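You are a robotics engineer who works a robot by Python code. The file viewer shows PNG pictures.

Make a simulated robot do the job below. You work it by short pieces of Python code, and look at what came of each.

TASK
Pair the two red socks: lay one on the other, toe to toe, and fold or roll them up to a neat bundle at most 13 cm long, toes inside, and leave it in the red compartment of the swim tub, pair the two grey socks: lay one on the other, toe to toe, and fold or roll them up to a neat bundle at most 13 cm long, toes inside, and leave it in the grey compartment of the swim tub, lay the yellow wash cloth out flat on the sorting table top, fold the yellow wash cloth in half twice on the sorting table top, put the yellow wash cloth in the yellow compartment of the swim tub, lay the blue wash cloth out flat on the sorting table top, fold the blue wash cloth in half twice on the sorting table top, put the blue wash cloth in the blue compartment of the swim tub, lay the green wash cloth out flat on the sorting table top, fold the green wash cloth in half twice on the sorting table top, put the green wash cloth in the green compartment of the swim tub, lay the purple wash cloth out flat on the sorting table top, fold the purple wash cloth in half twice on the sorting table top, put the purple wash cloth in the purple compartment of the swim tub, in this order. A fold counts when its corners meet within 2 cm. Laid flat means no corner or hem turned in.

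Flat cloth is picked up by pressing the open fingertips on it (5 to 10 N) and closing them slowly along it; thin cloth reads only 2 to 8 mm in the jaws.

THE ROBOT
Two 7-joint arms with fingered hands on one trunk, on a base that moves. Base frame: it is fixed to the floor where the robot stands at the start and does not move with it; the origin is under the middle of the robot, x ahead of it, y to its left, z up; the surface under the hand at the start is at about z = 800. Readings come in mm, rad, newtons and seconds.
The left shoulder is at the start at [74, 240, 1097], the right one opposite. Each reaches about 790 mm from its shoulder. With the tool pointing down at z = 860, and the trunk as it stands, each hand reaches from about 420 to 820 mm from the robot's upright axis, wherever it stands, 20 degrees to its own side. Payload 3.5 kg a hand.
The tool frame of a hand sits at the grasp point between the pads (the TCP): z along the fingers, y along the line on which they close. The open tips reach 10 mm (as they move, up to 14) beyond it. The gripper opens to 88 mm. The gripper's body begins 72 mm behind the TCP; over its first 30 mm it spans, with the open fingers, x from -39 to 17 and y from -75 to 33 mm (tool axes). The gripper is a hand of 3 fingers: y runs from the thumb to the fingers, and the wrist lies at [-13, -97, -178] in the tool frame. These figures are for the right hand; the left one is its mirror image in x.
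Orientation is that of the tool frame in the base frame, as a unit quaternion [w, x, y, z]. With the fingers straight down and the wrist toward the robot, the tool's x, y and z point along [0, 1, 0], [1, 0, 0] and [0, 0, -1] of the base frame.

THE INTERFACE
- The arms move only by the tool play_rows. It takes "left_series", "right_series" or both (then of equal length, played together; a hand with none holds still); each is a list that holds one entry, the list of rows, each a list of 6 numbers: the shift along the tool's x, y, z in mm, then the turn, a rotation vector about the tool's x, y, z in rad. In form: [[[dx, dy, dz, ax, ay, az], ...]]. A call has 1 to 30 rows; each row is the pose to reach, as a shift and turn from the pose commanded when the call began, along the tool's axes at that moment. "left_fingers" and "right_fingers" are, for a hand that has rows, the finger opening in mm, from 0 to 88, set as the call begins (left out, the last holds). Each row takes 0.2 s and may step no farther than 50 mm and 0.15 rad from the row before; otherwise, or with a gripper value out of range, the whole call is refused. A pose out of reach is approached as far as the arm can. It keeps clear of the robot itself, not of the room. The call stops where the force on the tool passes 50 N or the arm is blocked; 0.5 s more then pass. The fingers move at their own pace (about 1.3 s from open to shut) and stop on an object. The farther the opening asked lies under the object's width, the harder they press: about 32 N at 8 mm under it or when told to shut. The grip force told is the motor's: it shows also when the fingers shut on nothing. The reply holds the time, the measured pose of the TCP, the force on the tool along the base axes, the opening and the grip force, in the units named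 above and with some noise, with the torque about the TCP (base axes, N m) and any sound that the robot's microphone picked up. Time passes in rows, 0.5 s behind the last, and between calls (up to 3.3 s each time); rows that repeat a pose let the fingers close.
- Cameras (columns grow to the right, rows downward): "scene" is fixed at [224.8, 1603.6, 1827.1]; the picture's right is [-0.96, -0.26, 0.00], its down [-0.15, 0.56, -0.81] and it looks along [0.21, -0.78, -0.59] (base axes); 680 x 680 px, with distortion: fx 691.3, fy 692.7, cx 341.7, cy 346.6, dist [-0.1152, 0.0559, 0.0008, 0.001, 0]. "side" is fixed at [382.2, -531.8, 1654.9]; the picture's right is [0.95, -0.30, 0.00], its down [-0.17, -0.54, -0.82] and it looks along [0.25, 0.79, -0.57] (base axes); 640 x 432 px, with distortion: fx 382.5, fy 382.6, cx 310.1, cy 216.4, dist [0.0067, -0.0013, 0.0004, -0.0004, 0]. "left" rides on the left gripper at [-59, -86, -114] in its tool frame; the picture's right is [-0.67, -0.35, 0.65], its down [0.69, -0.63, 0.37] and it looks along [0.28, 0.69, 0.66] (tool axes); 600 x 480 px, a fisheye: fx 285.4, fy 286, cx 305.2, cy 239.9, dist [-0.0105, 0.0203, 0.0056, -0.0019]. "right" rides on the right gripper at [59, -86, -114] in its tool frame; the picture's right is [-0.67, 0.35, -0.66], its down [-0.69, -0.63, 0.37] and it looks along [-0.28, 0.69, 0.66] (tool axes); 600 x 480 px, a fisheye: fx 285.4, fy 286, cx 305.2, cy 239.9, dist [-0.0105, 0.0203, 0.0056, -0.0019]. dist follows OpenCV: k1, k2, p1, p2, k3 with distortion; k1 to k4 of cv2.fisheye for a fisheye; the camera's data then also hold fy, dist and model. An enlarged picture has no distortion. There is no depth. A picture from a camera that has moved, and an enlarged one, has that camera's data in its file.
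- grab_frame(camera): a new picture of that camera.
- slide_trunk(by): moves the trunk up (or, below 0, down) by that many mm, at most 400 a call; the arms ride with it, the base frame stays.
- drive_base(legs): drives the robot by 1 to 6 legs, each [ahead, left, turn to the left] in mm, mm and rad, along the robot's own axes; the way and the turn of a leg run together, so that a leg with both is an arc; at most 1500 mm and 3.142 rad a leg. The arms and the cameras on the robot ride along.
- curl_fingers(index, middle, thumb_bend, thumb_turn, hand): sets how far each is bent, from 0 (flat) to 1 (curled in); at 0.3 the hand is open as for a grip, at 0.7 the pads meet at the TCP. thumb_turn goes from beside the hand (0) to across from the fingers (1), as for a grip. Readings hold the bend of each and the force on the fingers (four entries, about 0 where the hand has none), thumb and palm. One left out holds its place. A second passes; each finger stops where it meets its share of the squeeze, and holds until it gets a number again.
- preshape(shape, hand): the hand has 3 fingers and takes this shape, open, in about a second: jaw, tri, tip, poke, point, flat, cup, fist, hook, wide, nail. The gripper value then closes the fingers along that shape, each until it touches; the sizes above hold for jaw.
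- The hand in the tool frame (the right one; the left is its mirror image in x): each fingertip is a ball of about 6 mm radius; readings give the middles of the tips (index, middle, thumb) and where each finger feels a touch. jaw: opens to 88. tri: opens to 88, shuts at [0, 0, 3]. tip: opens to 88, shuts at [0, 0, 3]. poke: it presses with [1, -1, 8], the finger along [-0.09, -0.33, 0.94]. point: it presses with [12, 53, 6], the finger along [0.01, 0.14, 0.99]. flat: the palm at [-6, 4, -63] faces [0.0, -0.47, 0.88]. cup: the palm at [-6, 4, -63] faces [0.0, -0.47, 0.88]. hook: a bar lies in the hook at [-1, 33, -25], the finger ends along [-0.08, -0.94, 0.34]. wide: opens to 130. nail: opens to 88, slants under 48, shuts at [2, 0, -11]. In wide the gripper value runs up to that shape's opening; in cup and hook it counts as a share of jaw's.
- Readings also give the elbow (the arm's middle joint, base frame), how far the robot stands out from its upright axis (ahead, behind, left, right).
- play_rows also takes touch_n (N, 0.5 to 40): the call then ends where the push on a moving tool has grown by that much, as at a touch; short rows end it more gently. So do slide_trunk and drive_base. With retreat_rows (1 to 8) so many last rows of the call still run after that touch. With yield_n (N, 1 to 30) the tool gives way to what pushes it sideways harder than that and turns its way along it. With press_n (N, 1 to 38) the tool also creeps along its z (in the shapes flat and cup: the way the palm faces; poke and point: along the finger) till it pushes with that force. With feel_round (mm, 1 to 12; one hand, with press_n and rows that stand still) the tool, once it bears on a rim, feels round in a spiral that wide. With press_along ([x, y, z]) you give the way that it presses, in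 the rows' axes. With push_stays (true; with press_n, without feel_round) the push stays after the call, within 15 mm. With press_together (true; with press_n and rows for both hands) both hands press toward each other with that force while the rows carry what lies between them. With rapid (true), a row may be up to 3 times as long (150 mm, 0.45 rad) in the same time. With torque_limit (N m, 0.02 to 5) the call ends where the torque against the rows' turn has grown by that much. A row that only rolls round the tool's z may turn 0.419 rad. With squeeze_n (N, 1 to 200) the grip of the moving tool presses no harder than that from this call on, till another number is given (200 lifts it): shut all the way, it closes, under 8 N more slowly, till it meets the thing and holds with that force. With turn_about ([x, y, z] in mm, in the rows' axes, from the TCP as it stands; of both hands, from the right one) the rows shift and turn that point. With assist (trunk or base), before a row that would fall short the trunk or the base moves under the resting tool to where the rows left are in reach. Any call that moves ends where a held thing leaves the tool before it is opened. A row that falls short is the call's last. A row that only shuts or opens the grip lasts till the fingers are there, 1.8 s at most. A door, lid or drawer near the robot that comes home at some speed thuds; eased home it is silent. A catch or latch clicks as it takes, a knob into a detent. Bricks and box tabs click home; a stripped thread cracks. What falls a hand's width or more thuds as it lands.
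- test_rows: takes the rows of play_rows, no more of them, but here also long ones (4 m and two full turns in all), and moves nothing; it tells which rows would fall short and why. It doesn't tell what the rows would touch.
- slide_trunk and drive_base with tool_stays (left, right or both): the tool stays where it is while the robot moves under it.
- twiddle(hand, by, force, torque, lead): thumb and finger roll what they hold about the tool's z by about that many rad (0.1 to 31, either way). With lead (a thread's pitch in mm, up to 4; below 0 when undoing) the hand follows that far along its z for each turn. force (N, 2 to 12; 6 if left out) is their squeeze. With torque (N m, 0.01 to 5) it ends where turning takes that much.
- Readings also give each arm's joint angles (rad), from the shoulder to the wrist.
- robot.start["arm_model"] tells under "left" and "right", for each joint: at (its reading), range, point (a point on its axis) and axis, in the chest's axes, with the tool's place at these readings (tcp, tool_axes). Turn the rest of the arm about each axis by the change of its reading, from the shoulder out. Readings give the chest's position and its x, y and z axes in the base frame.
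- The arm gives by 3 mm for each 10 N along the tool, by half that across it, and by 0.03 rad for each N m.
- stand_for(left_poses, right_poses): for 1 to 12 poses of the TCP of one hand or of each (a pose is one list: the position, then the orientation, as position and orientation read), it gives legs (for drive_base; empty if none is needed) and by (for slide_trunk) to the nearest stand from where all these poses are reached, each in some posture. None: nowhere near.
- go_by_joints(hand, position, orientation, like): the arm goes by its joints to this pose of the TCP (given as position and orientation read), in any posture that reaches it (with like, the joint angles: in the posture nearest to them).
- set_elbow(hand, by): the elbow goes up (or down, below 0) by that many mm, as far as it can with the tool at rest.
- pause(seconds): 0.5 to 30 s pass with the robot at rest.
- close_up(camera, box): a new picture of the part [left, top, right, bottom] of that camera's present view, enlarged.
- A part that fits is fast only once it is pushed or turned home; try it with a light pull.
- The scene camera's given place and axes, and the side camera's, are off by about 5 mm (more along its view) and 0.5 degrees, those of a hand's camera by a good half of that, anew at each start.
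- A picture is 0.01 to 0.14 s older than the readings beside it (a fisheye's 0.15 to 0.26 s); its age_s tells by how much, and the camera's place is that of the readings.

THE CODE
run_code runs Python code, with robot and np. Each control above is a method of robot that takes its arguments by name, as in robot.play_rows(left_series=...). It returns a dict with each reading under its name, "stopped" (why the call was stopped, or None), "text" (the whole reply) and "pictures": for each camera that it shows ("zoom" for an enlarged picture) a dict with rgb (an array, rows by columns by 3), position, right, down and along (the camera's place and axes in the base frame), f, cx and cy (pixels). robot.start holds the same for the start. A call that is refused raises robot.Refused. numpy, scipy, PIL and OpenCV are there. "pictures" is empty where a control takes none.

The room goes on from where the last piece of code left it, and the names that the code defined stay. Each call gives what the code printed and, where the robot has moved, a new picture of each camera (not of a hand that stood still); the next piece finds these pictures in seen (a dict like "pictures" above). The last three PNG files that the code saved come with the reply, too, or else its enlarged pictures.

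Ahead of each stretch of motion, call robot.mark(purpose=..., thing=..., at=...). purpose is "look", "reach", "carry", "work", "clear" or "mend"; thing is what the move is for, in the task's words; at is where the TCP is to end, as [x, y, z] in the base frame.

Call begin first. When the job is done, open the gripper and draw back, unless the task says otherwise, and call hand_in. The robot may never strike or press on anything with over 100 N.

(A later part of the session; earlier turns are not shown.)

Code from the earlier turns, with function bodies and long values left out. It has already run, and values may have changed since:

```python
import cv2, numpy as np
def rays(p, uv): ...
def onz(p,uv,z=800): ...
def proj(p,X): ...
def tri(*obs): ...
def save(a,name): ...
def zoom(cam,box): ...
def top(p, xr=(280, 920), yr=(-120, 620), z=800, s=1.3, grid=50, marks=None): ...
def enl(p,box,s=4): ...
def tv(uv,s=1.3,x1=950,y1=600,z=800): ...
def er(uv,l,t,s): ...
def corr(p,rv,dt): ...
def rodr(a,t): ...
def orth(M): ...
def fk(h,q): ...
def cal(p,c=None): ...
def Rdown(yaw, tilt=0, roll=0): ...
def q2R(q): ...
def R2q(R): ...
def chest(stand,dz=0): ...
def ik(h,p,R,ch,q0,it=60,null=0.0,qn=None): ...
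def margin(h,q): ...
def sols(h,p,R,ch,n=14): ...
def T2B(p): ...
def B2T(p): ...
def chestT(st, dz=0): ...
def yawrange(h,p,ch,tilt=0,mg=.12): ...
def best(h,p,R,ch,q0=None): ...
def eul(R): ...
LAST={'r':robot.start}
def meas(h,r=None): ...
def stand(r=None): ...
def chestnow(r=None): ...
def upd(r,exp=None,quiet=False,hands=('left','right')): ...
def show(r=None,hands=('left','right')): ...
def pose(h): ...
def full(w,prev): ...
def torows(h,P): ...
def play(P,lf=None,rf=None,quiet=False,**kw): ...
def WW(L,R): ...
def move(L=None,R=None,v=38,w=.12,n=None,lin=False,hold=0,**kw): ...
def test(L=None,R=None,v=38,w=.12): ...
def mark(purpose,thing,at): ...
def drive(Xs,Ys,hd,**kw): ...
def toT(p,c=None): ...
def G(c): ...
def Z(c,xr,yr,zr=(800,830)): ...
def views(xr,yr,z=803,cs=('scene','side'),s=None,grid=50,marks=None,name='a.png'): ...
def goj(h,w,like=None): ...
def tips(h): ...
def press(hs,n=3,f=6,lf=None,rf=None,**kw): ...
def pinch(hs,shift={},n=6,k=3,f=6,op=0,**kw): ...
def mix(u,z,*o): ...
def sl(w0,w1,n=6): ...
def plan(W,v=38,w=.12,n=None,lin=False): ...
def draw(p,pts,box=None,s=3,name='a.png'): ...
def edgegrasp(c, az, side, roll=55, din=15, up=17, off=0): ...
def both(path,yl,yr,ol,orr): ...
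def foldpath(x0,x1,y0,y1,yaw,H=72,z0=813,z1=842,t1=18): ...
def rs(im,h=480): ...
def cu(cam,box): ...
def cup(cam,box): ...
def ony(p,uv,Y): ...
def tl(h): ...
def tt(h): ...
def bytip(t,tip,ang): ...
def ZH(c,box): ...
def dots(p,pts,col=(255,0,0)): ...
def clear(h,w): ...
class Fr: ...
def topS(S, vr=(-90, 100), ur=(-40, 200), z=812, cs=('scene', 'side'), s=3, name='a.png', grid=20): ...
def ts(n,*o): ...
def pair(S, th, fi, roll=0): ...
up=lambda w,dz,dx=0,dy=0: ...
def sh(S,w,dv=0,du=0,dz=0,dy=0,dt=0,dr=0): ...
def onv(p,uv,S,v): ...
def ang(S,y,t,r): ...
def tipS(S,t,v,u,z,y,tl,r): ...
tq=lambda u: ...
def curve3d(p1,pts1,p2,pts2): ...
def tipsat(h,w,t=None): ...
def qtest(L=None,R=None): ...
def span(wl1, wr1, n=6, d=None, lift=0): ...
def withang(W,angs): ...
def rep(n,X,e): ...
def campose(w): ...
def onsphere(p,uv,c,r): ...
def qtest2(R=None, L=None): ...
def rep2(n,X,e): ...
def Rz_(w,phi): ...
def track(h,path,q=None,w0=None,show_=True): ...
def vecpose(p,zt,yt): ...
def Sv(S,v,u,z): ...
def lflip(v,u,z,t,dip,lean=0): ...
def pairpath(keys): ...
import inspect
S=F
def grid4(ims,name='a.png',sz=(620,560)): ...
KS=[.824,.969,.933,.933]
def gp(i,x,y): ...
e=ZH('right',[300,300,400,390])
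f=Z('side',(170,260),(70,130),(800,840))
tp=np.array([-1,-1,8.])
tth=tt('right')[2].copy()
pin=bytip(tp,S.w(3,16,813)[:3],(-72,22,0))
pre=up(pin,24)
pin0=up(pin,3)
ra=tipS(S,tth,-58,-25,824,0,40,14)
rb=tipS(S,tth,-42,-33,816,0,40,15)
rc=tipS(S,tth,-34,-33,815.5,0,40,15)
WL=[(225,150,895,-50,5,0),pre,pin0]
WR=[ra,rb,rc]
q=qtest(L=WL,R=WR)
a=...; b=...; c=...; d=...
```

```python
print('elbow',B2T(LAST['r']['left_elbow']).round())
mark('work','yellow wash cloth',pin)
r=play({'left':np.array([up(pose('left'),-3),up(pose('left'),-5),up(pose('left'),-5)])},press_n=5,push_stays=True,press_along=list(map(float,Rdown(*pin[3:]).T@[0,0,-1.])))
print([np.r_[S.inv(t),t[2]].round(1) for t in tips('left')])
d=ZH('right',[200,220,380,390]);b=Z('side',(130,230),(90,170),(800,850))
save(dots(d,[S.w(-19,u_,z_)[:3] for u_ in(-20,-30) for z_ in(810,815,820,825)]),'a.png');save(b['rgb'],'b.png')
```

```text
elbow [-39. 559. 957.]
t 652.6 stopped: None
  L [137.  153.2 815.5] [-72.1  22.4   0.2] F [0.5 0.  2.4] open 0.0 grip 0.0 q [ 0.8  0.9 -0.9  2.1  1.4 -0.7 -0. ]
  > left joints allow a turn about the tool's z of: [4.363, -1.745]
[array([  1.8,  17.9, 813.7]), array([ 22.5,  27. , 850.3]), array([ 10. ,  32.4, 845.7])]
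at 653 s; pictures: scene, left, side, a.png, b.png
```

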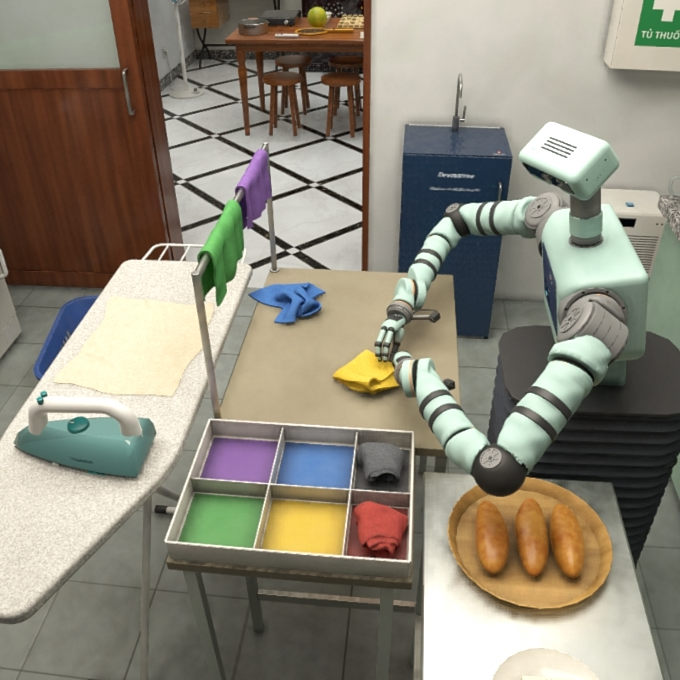

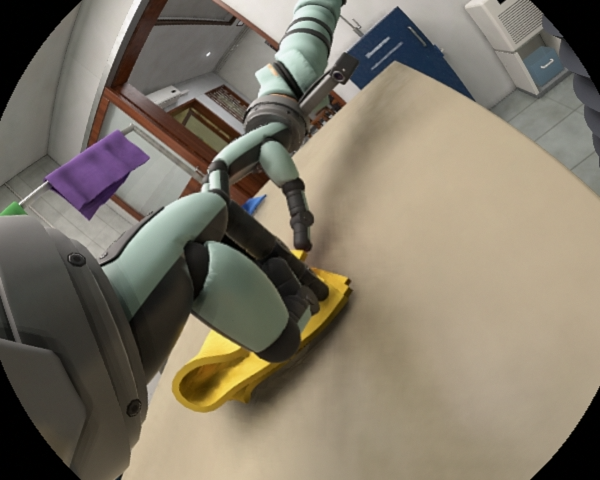

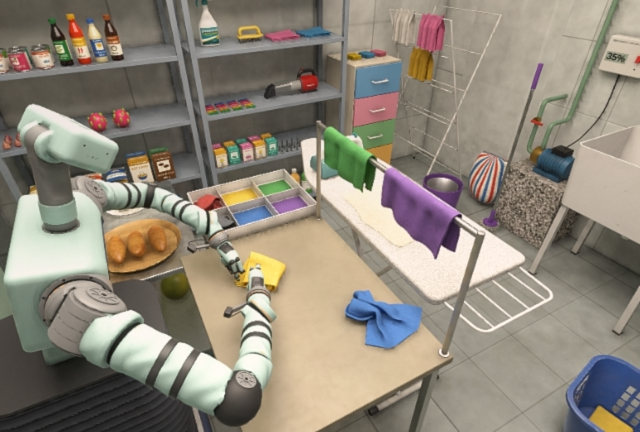

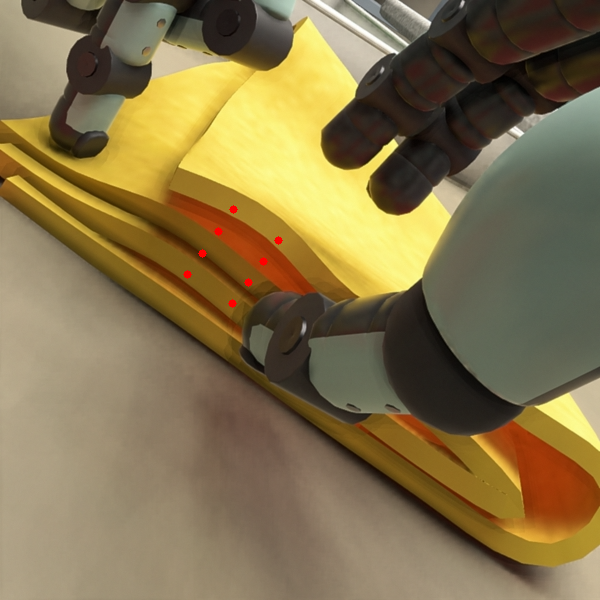

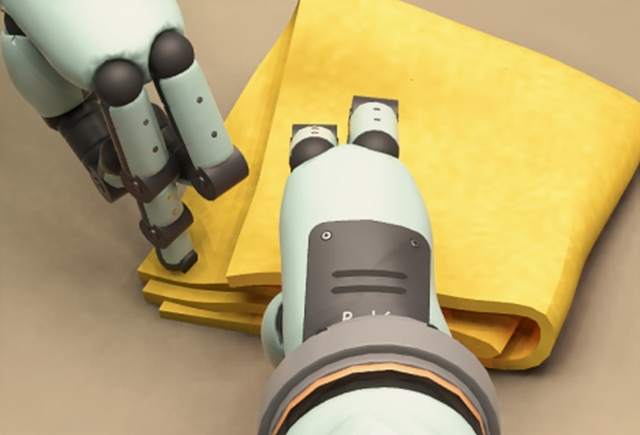

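```python
rep('knuckle',*tri((b,(215,178)),(d,(250,35))))
r1=tipS(S,tth,-27,-31,817,0,40,15);r2=tipS(S,tth,-21,-31,818,0,40,15);r3=tipS(S,tth,-15,-32,820,0,40,15);r4=tipS(S,tth,-12,-33,821.5,0,40,15)
mark('reach','yellow wash cloth',r4)
move(R=[r1,r2,r3,r4],v=7)
show()
print([np.r_[S.inv(t),t[2]].round(1) for t in tips('right')])
d=ZH('right',[200,220,380,390]);c=ZH('left',[250,190,400,340])
save(d['rgb'],'a.png');save(c['rgb'],'b.png')
```

```text
knuckle [ -5.4  -2.7 851.8] [1.3, 1.3]
t 654.1 stopped: None
  R [181.3 127.  838.5] [58.5 40.  14.8] F [-1.2  0.9 -0.2] open 31.2 grip 0.0 q [ 1.1  0.9 -1.3  1.9  0.6  0.1  0.7]
  > right joints allow a turn about the tool's z of: [1.92, -4.538]
t 654.1 stopped: None
  L [138.2 152.  815.2] [-72.   22.5   0.2] F [-0.1 -0.2  3.6] open 0.0 grip 0.0 q [ 0.8  0.9 -0.9  2.1  1.4 -0.7 -0. ]
  R [181.3 127.  838.5] [58.5 40.  14.8] F [-1.2  0.9 -0.2] open 31.2 grip 0.0 q [ 1.1  0.9 -1.3  1.9  0.6  0.1  0.7]
  > right joints allow a turn about the tool's z of: [1.92, -4.538]
[array([ 22. , -27.8, 850.2]), array([ 25.2, -41.1, 848. ]), array([ -9.9, -32.7, 822.6])]
at 654 s; pictures: scene, right, side, a.png, b.png
```

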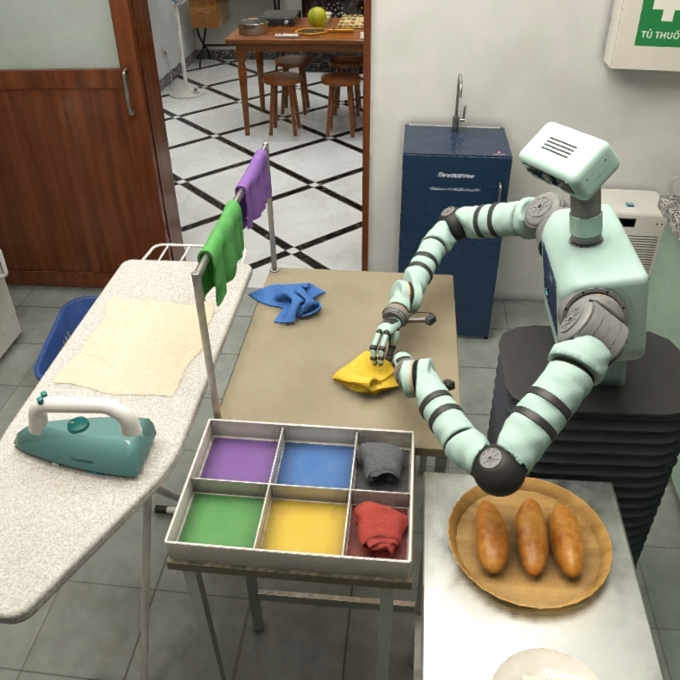

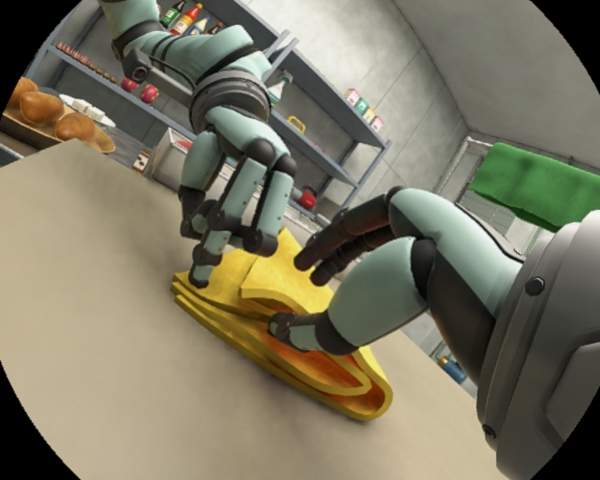

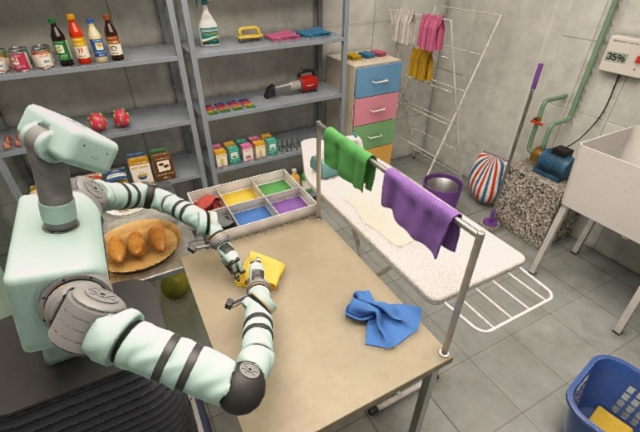

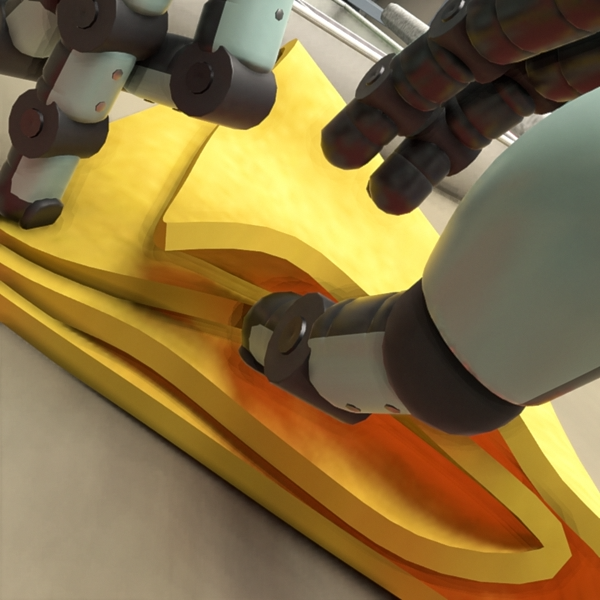

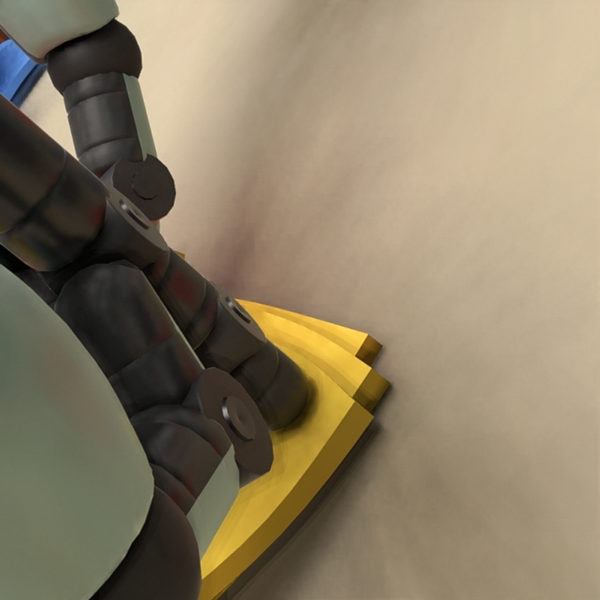

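```python
b=Z('side',(130,230),(90,170),(800,850));a=Z('scene',(130,250),(90,200),(800,860))
d=ZH('right',[230,270,330,370])
save(dots(d,[S.w(v_,-33,z_)[:3] for v_ in(-18,-4) for z_ in(820,825,830,835)]),'a.png');save(b['rgb'],'b.png');save(a['rgb'],'c.png')
print(np.r_[S.inv(d['position']),d['position'][2]])
```

```text
[-143.    -6.2  878.1]
at 654 s; pictures: a.png, b.png, c.png
```

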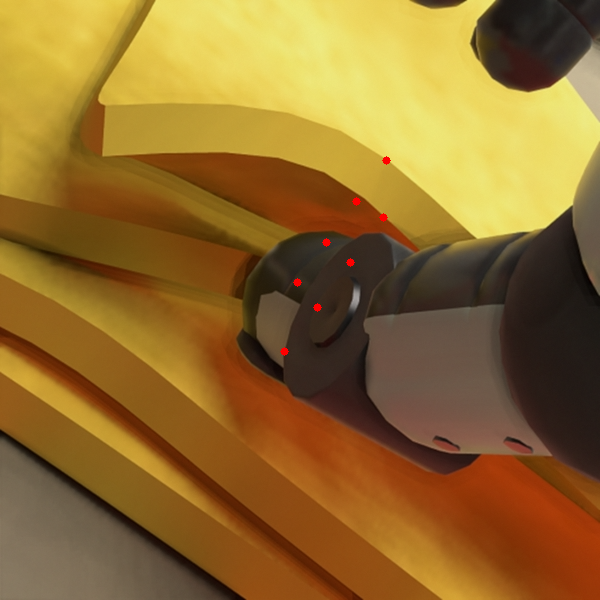

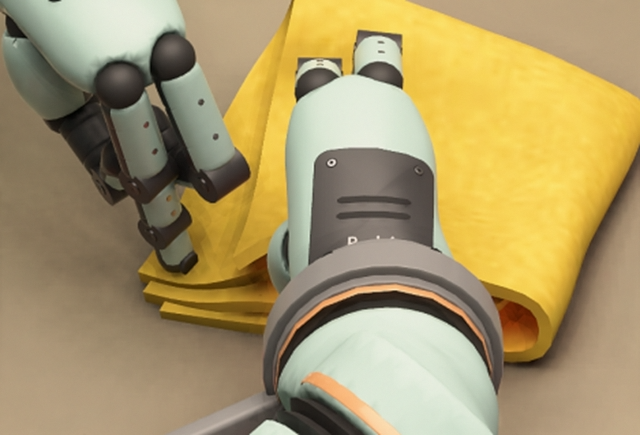

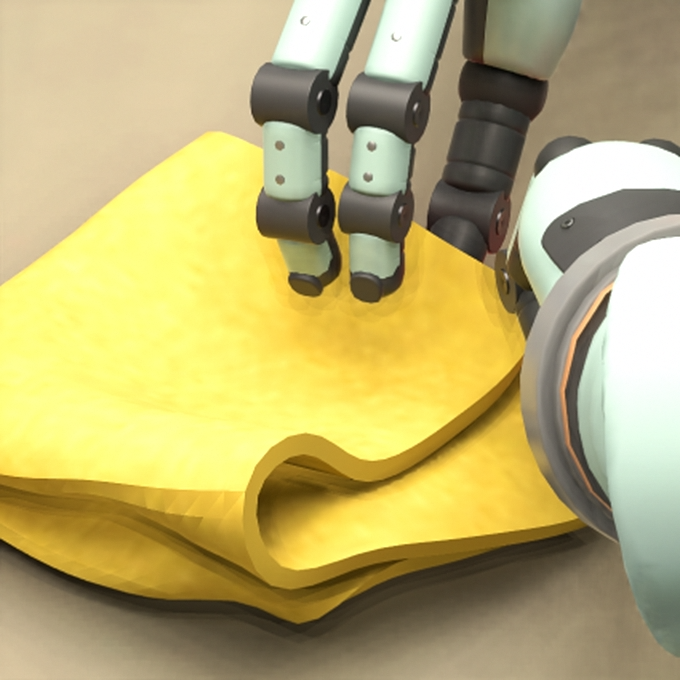

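```python
r1=tipS(S,tth,-15,-33,824.5,0,40,15);r2=tipS(S,tth,-17,-33,828.5,0,40,15)
move(R=[r1,r2],n=3)
print([np.r_[S.inv(t),t[2]].round(1) for t in tips('right')])
d=ZH('right',[215,255,345,385]);a=Z('scene',(130,250),(90,200),(800,860))
grid4([d,a])
```

```text
t 655.2 stopped: None
  R [175.2 120.  843.5] [58.5 40.  14.6] F [-0.  -0.2 -1.1] open 31.5 grip 0.0 q [ 1.   1.  -1.3  1.9  0.6  0.1  0.7]
  > right joints allow a turn about the tool's z of: [1.92, -4.538]
[array([ 12.8, -26.3, 855.2]), array([ 15.9, -39.6, 853.1]), array([-19.1, -31.2, 827.6])]
k 0.933 (600, 600, 3)
k 0.824 (680, 680, 3)
at 655 s; pictures: scene, right, side, a.png
```

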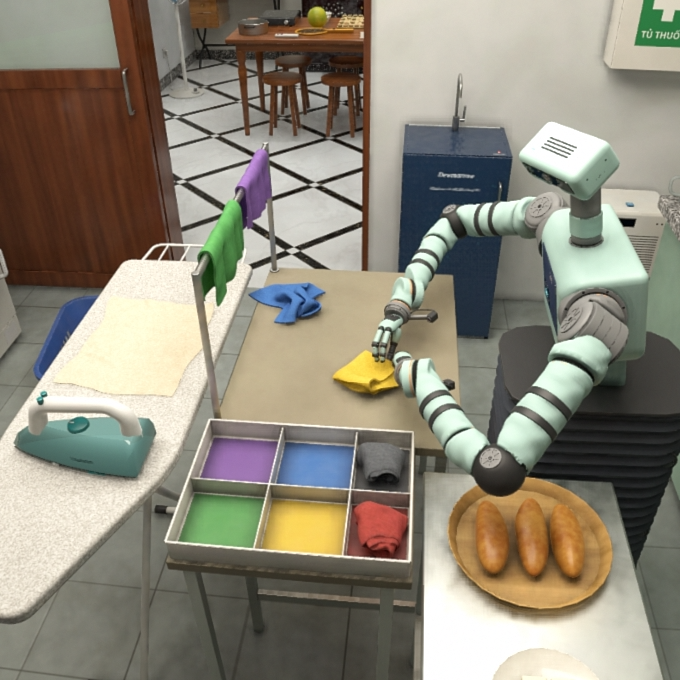

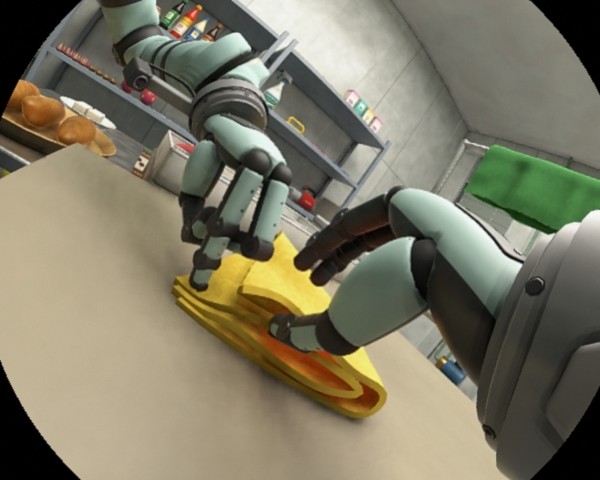

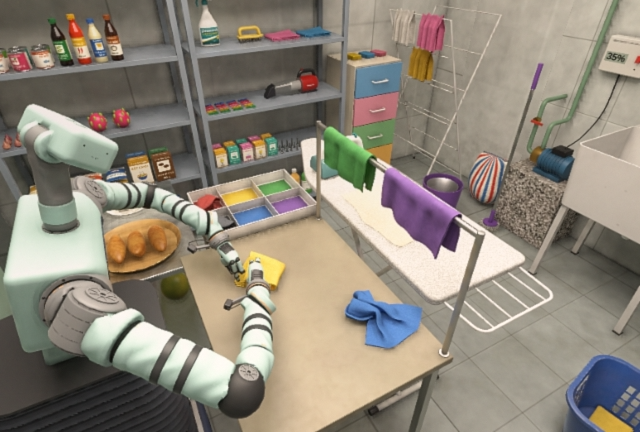

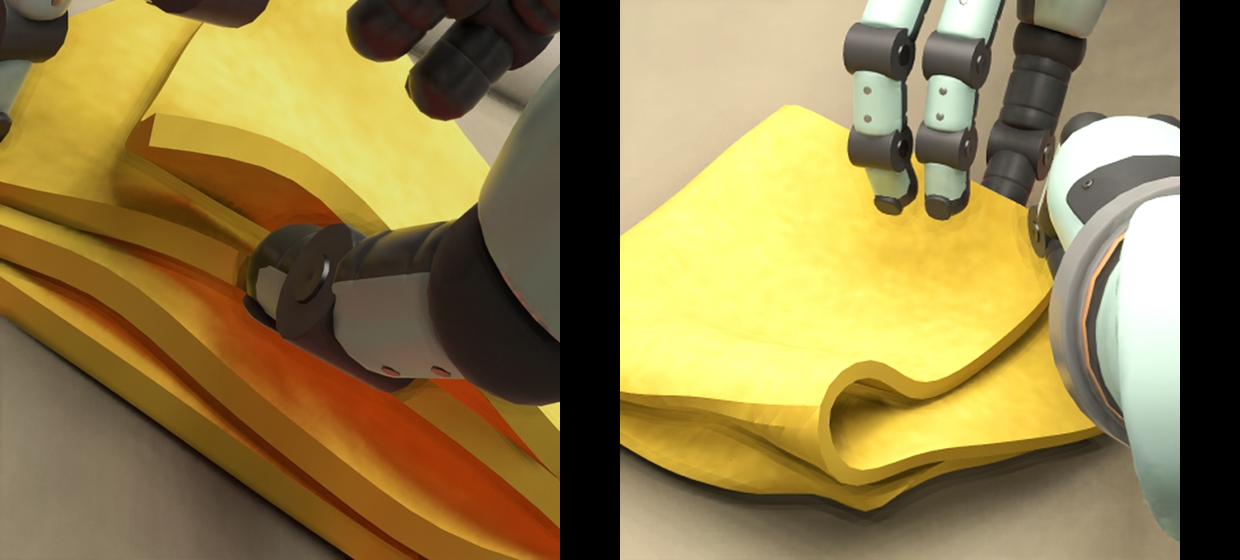

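```python
def g2(i,x,y,p,k): return (p,((x-620*(i%2))/k,(y-560*(i//2))/k))
rep('top edge',*tri(g2(0,322,196,d,.933),g2(1,1008,196,a,.824)))
r1=tipS(S,tth,-20,-30,832,0,40,15);r2=tipS(S,tth,-18.5,-29,836,0,40,15)
move(R=[r1,r2],n=3)
print([np.r_[S.inv(t),t[2]].round(1) for t in tips('right')])
d=ZH('right',[215,255,345,385]);a=Z('scene',(130,250),(90,200),(800,860))
grid4([d,a])
```

```text
top edge [-15.4 -30.4 835.2] [2.8, 2.8]
t 656.1 stopped: None
  R [175.3 122.1 849.8] [58.4 40.  14.9] F [ 0.4  0.4 -0.8] open 31.5 grip 0.1 q [ 1.1  1.  -1.3  1.9  0.6  0.   0.7]
  > right joints allow a turn about the tool's z of: [1.92, -4.538]
[array([ 14.6, -25.3, 861.5]), array([ 17.8, -38.6, 859.3]), array([-17.3, -30.2, 833.9])]
k 0.933 (600, 600, 3)
k 0.824 (680, 680, 3)
at 656 s; pictures: scene, right, side, a.png
```

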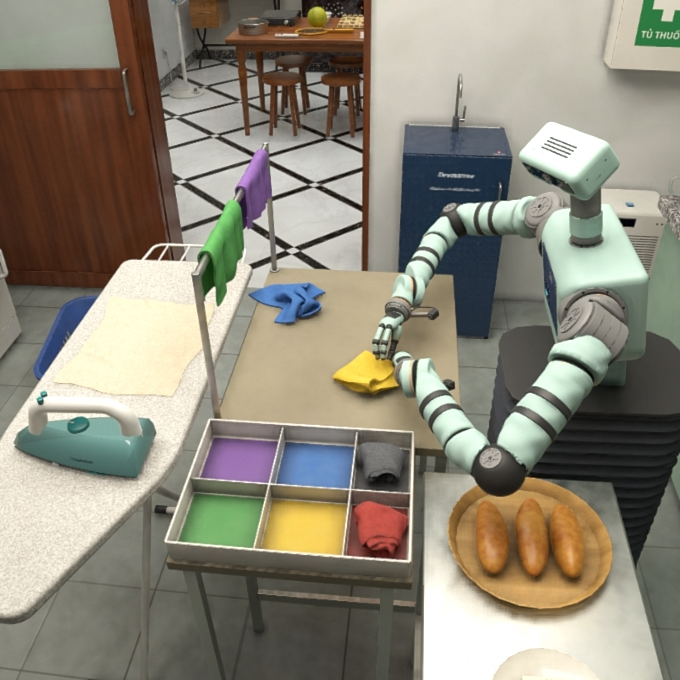

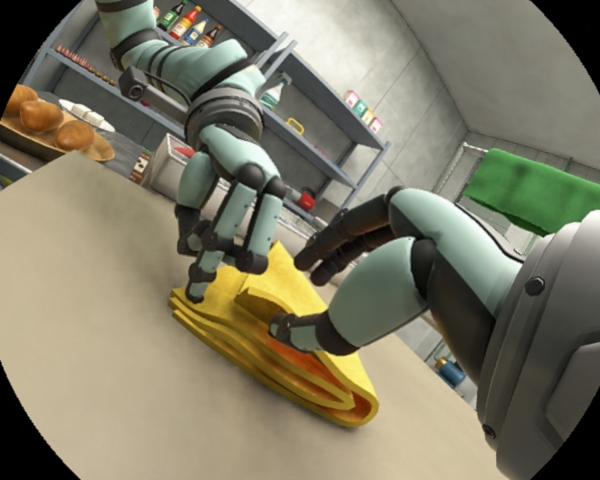

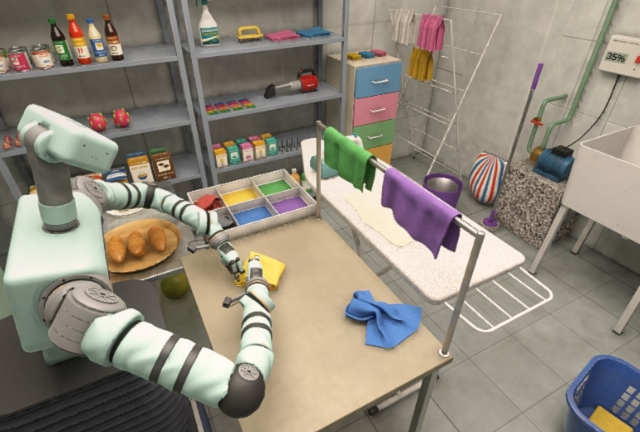

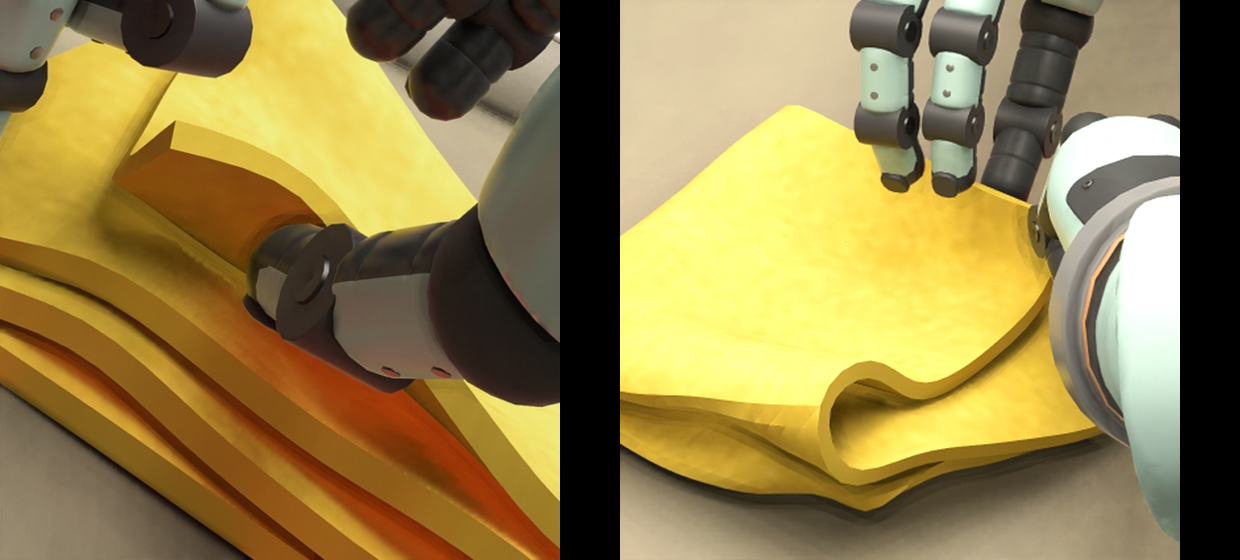

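```python
pl=pose('left');tipL=tips('left')[0];ttl=tt('left')[0]
kn=Rdown(*pl[3:]).T@(np.array(S.w(-5.4,-2.7,851.8)[:3])-meas('left')[0])
for an in((-72,22,0),(-95,22,20),(-85,28,18),(-100,15,25),(-72,30,22),(-90,18,28)):
    w=bytip(ttl,tipL,an);k_=np.array(w[:3])+Rdown(*an)@kn
    print(an,np.r_[S.inv(k_),k_[2]].round(),[np.round(x) for x in clear('left',w)[1::2]],qtest(L=[w])[:40])
    track('left',[w])
```

```text
(-72, 22, 0) [ -5.  -3. 852.] [array([145., 256., 854.]), array([102., 305., 944.]), array([ 44., 250., 889.])] every row is in reach
[ 0.7  0.9 -0.8  2.1  1.4 -0.7 -0.1] 0.0 elb [-48. 550. 938.] z [ 0.1 -0.4 -0.9] y [ 0.3 -0.9  0.4] wr [102. 305. 944.]
(-95, 22, 20) [-17.  11. 852.] [array([105., 247., 845.]), array([103., 309., 938.]), array([ 53., 272., 864.])] every row is in reach
[ 0.7  0.9 -0.8  2.   1.6 -0.7 -0.6] 0.0 elb [-53. 551. 935.] z [ 0.3 -0.4 -0.9] y [-0.1 -0.9  0.4] wr [103. 309. 938.]
(-85, 28, 18) [-12.  10. 854.] [array([ 91., 244., 836.]), array([ 81., 315., 923.]), array([ 36., 262., 855.])] every row is in reach
[ 0.7  0.9 -0.9  2.1  1.3 -0.5 -0.4] 0.0 elb [-67. 561. 934.] z [ 0.3 -0.4 -0.8] y [ 0.1 -0.9  0.5] wr [ 81. 315. 923.]
(-100, 15, 25) [-23.  13. 849.] [array([107., 245., 852.]), array([ 99., 297., 952.]), array([ 55., 271., 869.])] every row is in reach
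[ 0.8  0.9 -0.9  2.1  1.5 -0.8 -0.6] 0.0 elb [-39. 549. 947.] z [ 0.4 -0.3 -0.9] y [-0.2 -0.9  0.3] wr [ 99. 297. 952.]
(-72, 30, 22) [-10.   9. 855.] [array([ 67., 229., 830.]), array([ 33., 296., 914.]), array([  8., 233., 845.])] every row is in reach
[ 0.4  0.7 -0.7  2.2  0.7 -0.7  0. ] 0.0 elb [-123.  534.  874.] z [ 0.5 -0.3 -0.8] y [ 0.3 -0.8  0.5] wr [ 33. 296. 914.]
(-90, 18, 28) [-21.  11. 850.] [array([ 88., 240., 845.]), array([ 65., 294., 941.]), array([ 31., 256., 859.])] every row is in reach
[ 0.7  0.9 -0.8  2.2  1.  -0.7 -0.3] 0.0 elb [-65. 550. 923.] z [ 0.5 -0.3 -0.8] y [ 0.  -0.9  0.3] wr [ 65. 294. 941.]
at 656 s; pictures: scene, side
```

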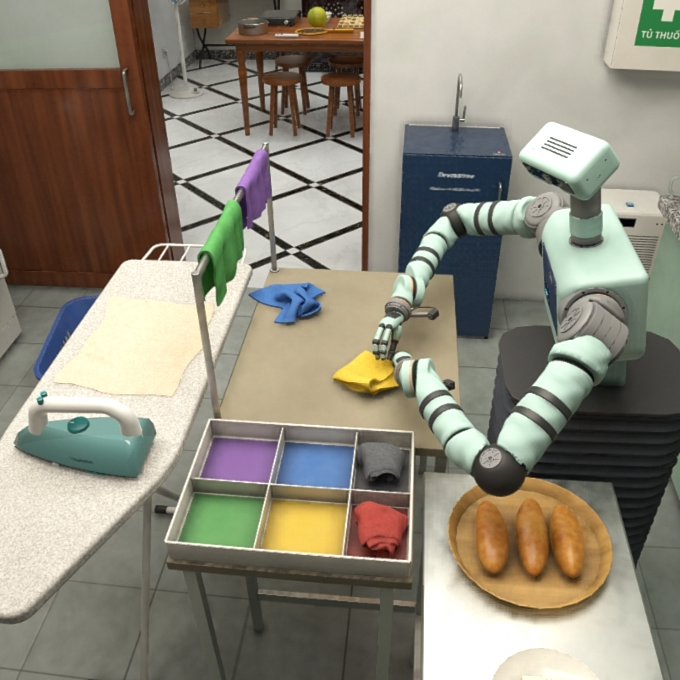

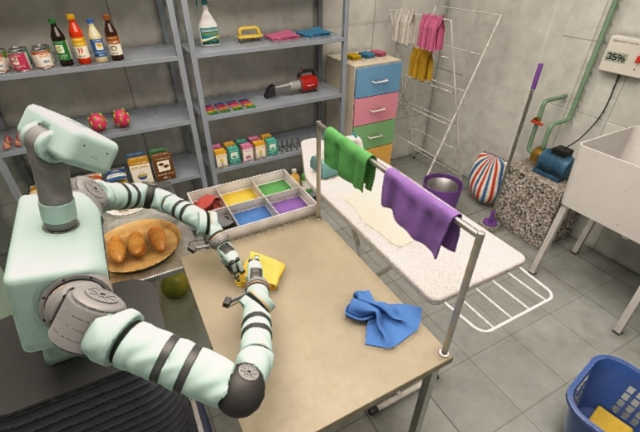

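```python
w=bytip(ttl,tipL,(-95,22,20))
mid=bytip(ttl,tipL,(-83.5,22,10))
move(L=[mid,w],press_n=5,push_stays=True,press_along=list(map(float,Rdown(*pl[3:]).T@[0,0,-1.])))
print([np.r_[S.inv(t),t[2]].round(1) for t in tips('left')[:1]])
pr=pose('right');print(S.inv(pr[:3]))
r1=tipS(S,tth,-14,-31,830,0,40,15);r2=S.w(-1,-33,838,0,40,15);r3=S.w(-2,-33,835,0,40,15)
move(R=[r1],n=2,quiet=True)
play({'right':np.array([r2,r3,r3,r3])},rf=0)
print([np.r_[S.inv(t),t[2]].round(1) for t in tips('right')])
d=ZH('right',[170,215,345,385]);a=Z('scene',(130,250),(90,200),(800,860));b=Z('side',(130,230),(90,170),(800,850))
grid4([d,a,b])
```

```text
t 657.7 stopped: None
  L [136.8 152.9 815.9] [-94.7  22.3  20.1] F [-0.3 -0.5  4.5] open 0.0 grip 0.0 q [ 0.8  1.  -1.   2.1  1.5 -0.6 -0.6]
  > left joints allow a turn about the tool's z of: [5.236, -1.745]
[array([  2.7,  18. , 813. ])]
[ -1.8 -31. ]
t 659.9 stopped: None
  R [175.8 119.7 834.6] [58.5 40.  14.8] F [-0.3  0.2  0.3] open 1.7 grip 0.0 q [ 1.   0.9 -1.3  1.9  0.6  0.1  0.7]
  > right joints allow a turn about the tool's z of: [1.92, -4.363]
[array([  1.8, -26.9, 836.1]), array([  4.5, -39.6, 832.8]), array([ -9.8, -31.8, 825.2])]
k 0.933 (600, 600, 3)
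k 0.824 (680, 680, 3)
k 0.969 (435, 640, 3)
at 661 s; pictures: scene, right, left, side, a.png
```

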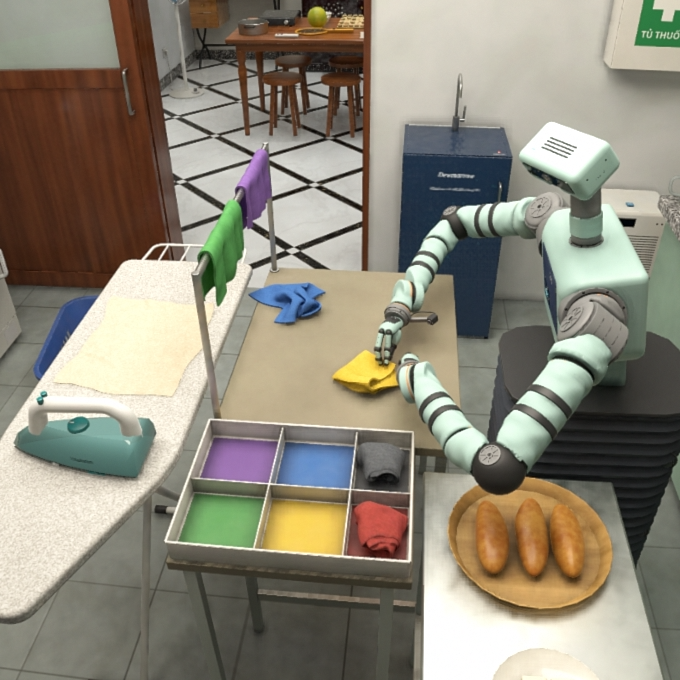

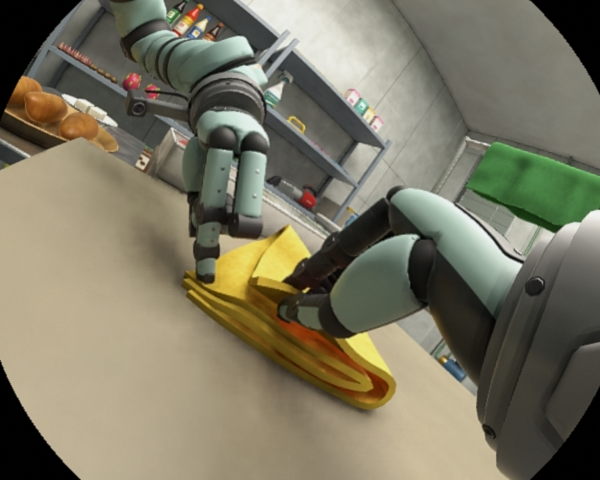

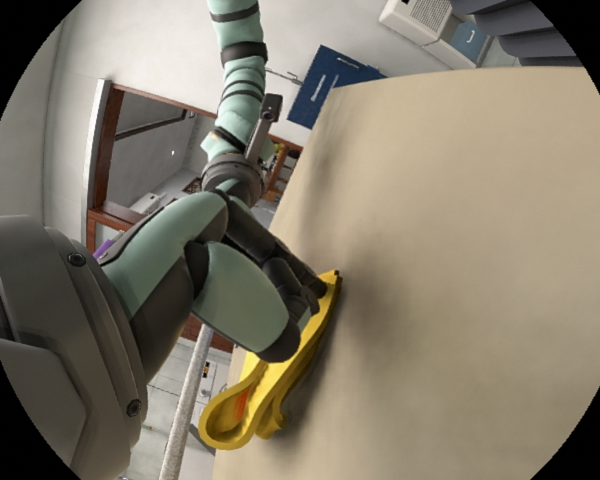

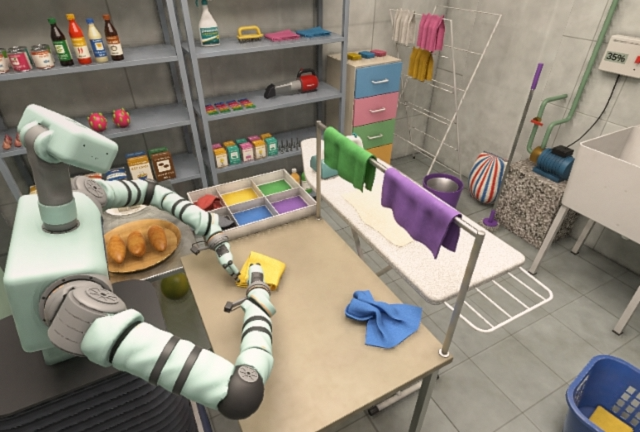

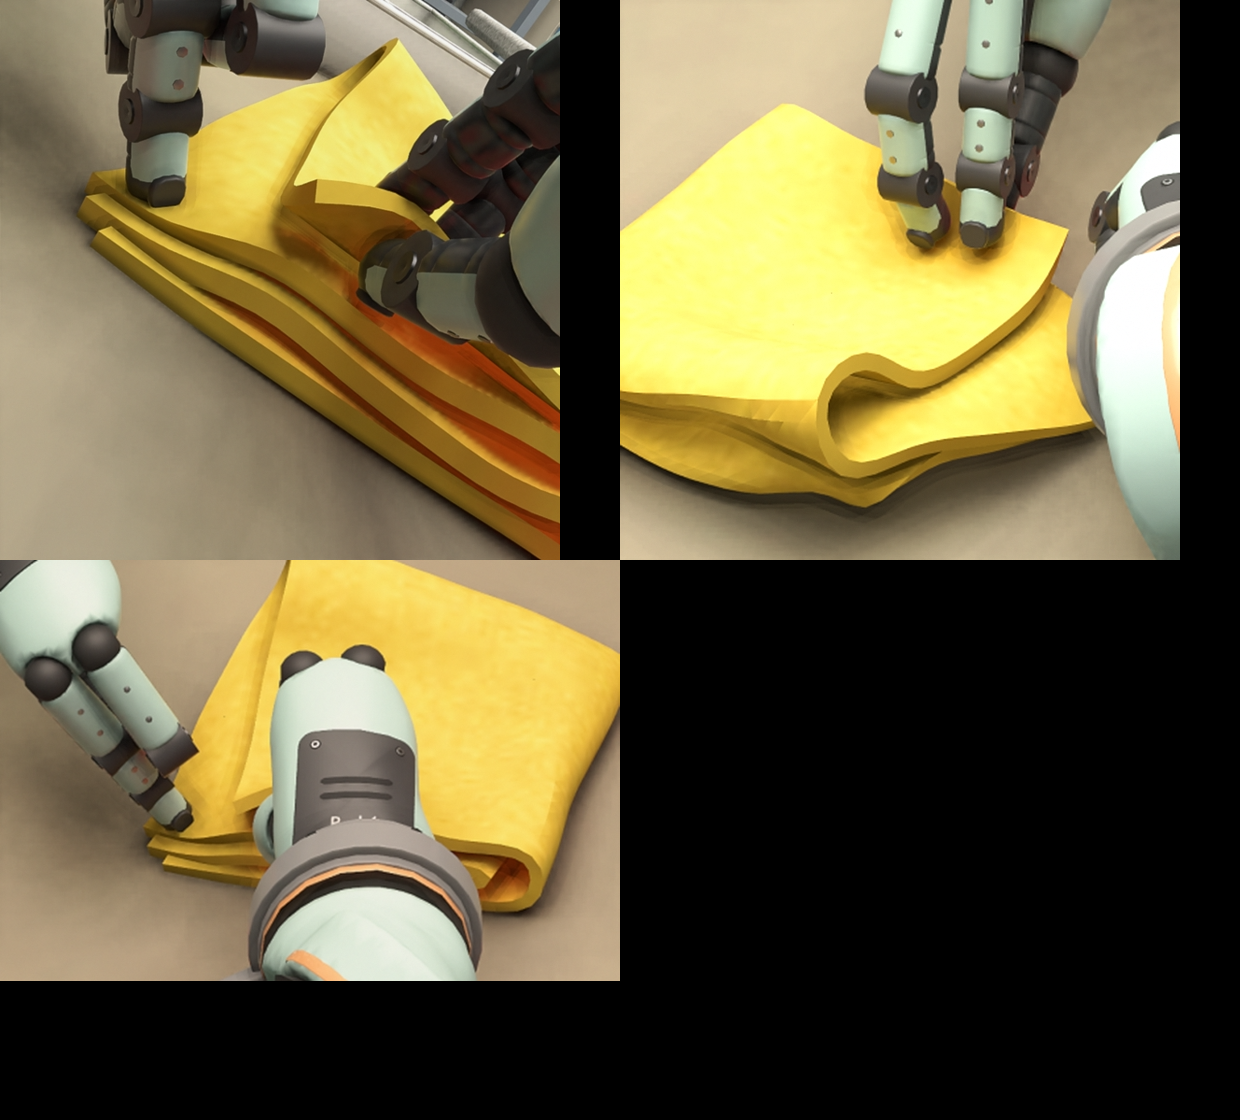

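```python
r1=S.w(1,-20,839,0,40,17);r2=S.w(5,-6,837,0,40,20)
mark('work','yellow wash cloth',r2)
move(R=[r1,r2],v=9)
show()
d=ZH('right',[190,215,400,425]);a=Z('scene',(120,280),(80,230),(800,860));b=Z('side',(110,270),(80,220),(800,850));c=ZH('left',[180,250,390,460])
grid4([a,b,c,d])
```

```text
t 661.9 stopped: None
  R [156.7 139.4 837.5] [58.  39.9 20.3] F [ 0.  -0.5  0.2] open 0.1 grip 32.4 q [ 1.1  0.9 -1.3  1.9  0.6  0.1  0.7]
  > right joints allow a turn about the tool's z of: [1.92, -4.538]
t 661.9 stopped: None
  L [137.  153.1 813.5] [-94.7  22.3  20.2] F [0.3 0.5 3.8] open 0.0 grip 0.0 q [ 0.8  1.  -1.   2.1  1.5 -0.6 -0.6]
  R [156.7 139.4 837.5] [58.  39.9 20.3] F [ 0.  -0.5  0.2] open 0.1 grip 32.4 q [ 1.1  0.9 -1.3  1.9  0.6  0.1  0.7]
  > right joints allow a turn about the tool's z of: [1.92, -4.538]
k 0.824 (680, 680, 3)
k 0.969 (435, 640, 3)
k 0.933 (600, 600, 3)
k 0.933 (600, 600, 3)
at 662 s; pictures: scene, right, side, a.png
```

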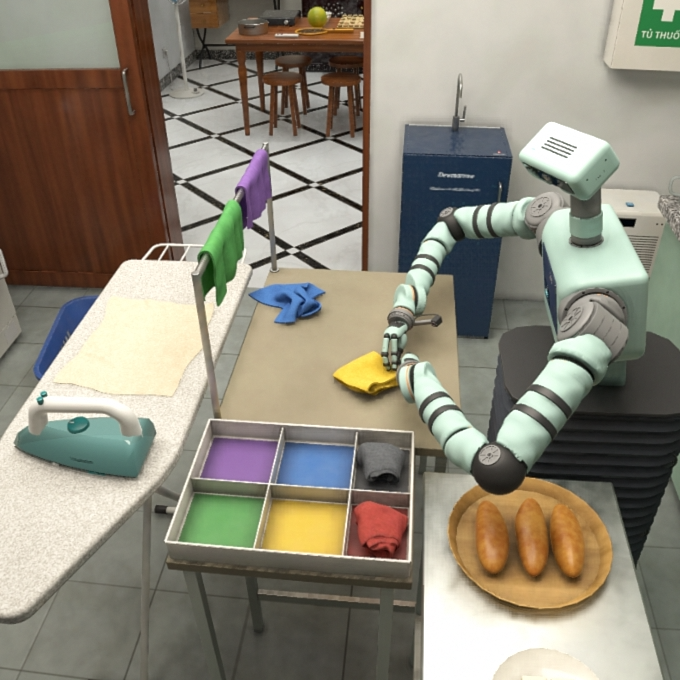

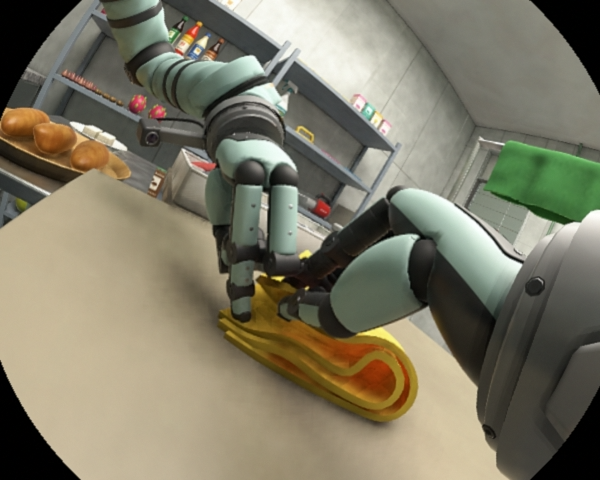

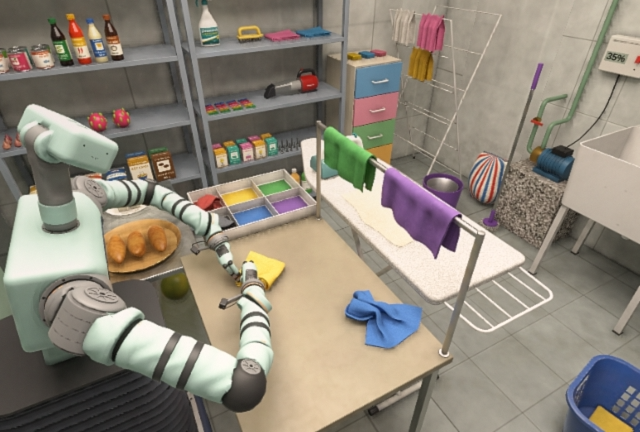

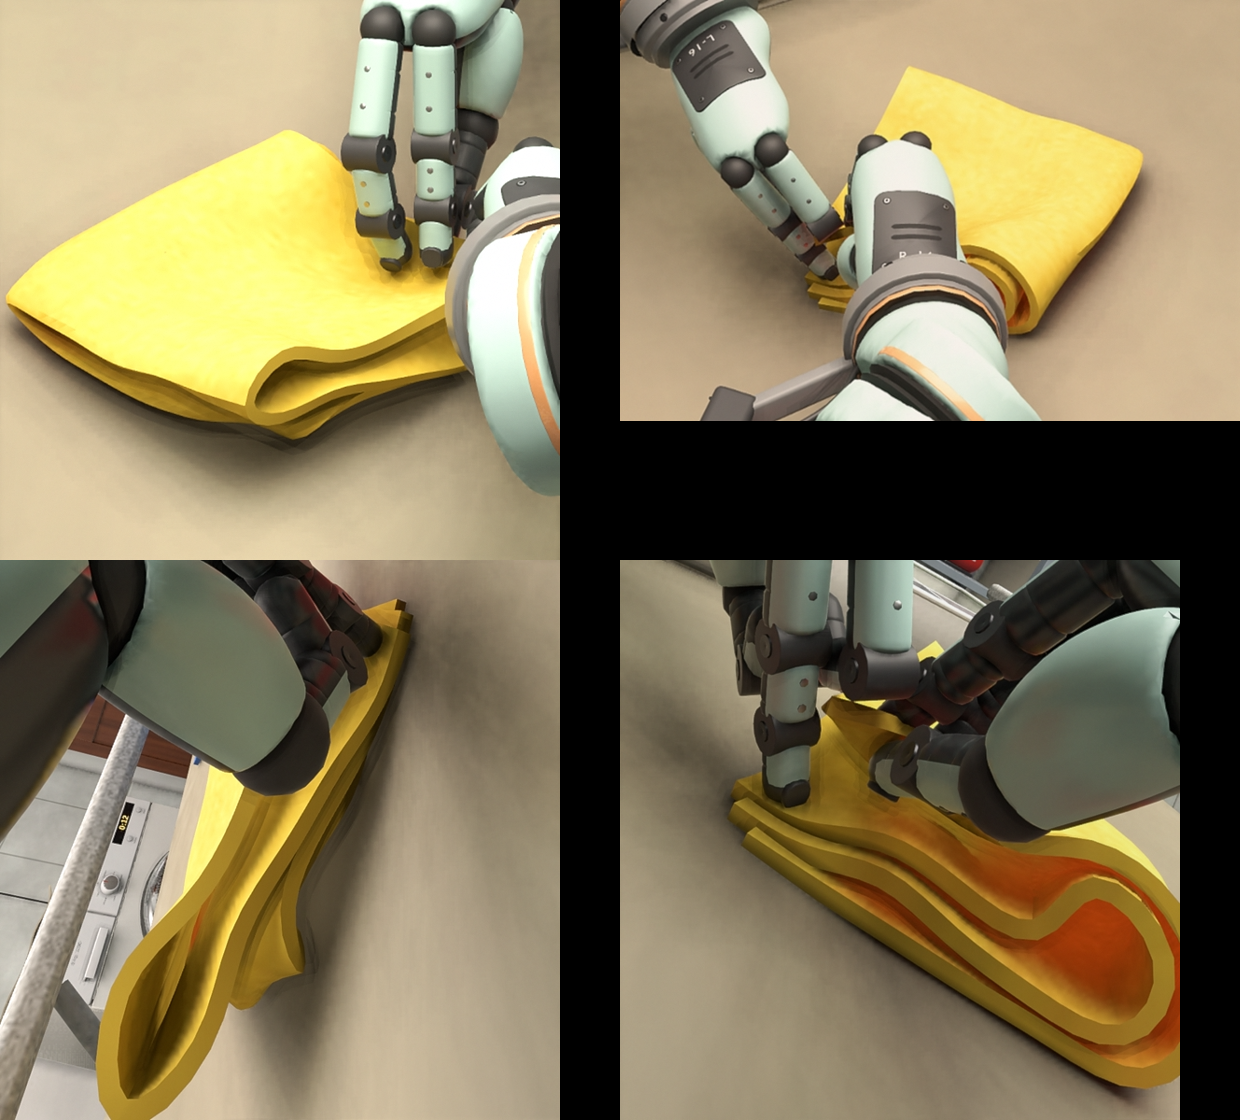

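```python
pl=pose('left')
l1=sh(S,pl,du=5,dz=12);l2=sh(S,pl,du=35,dv=10,dz=45,dt=-8,dr=-10,dy=10);l3=sh(S,pl,du=55,dv=30,dz=75,dt=-14,dr=-20,dy=25)
pr=pose('right');r1=tuple(pr);r2=sh(S,pr,dz=-2,dv=-1);r3=sh(S,pr,dz=-4,dv=-3,du=1,dr=-8)
q=qtest(L=[l1,l2,l3],R=[r1,r2,r3]);print(q)
mark('clear','yellow wash cloth',l3)
move(L=[l1,l2,l3],R=[r1,r2,r3],v=25)
d=ZH('right',[190,215,400,425]);a=Z('scene',(120,280),(80,230),(800,860));b=Z('side',(110,270),(80,220),(800,850));c=ZH('left',[200,200,410,410])
grid4([a,b,c,d])
```

```text
every row is in reach
t 663.9 stopped: None
  L [108.  209.  886.3] [-70.1   8.3   0.4] F [0.2 0.3 0.4] open 0.0 grip 0.1 q [ 1.   1.2 -0.9  2.3  1.5 -0.9  0.3]
  R [153.5 139.3 833. ] [58.2 40.  12. ] F [-0.1 -0.9  0.3] open 0.1 grip 32.9 q [ 0.9  0.9 -1.1  2.   0.5 -0.1  0.7]
  > left joints allow a turn about the tool's z of: [4.538, -1.222] | right joints allow a turn about the tool's z of: [1.571, -3.665]
k 0.824 (680, 680, 3)
k 0.969 (435, 640, 3)
k 0.933 (600, 600, 3)
k 0.933 (600, 600, 3)
at 666 s; pictures: scene, right, left, side, a.png
```

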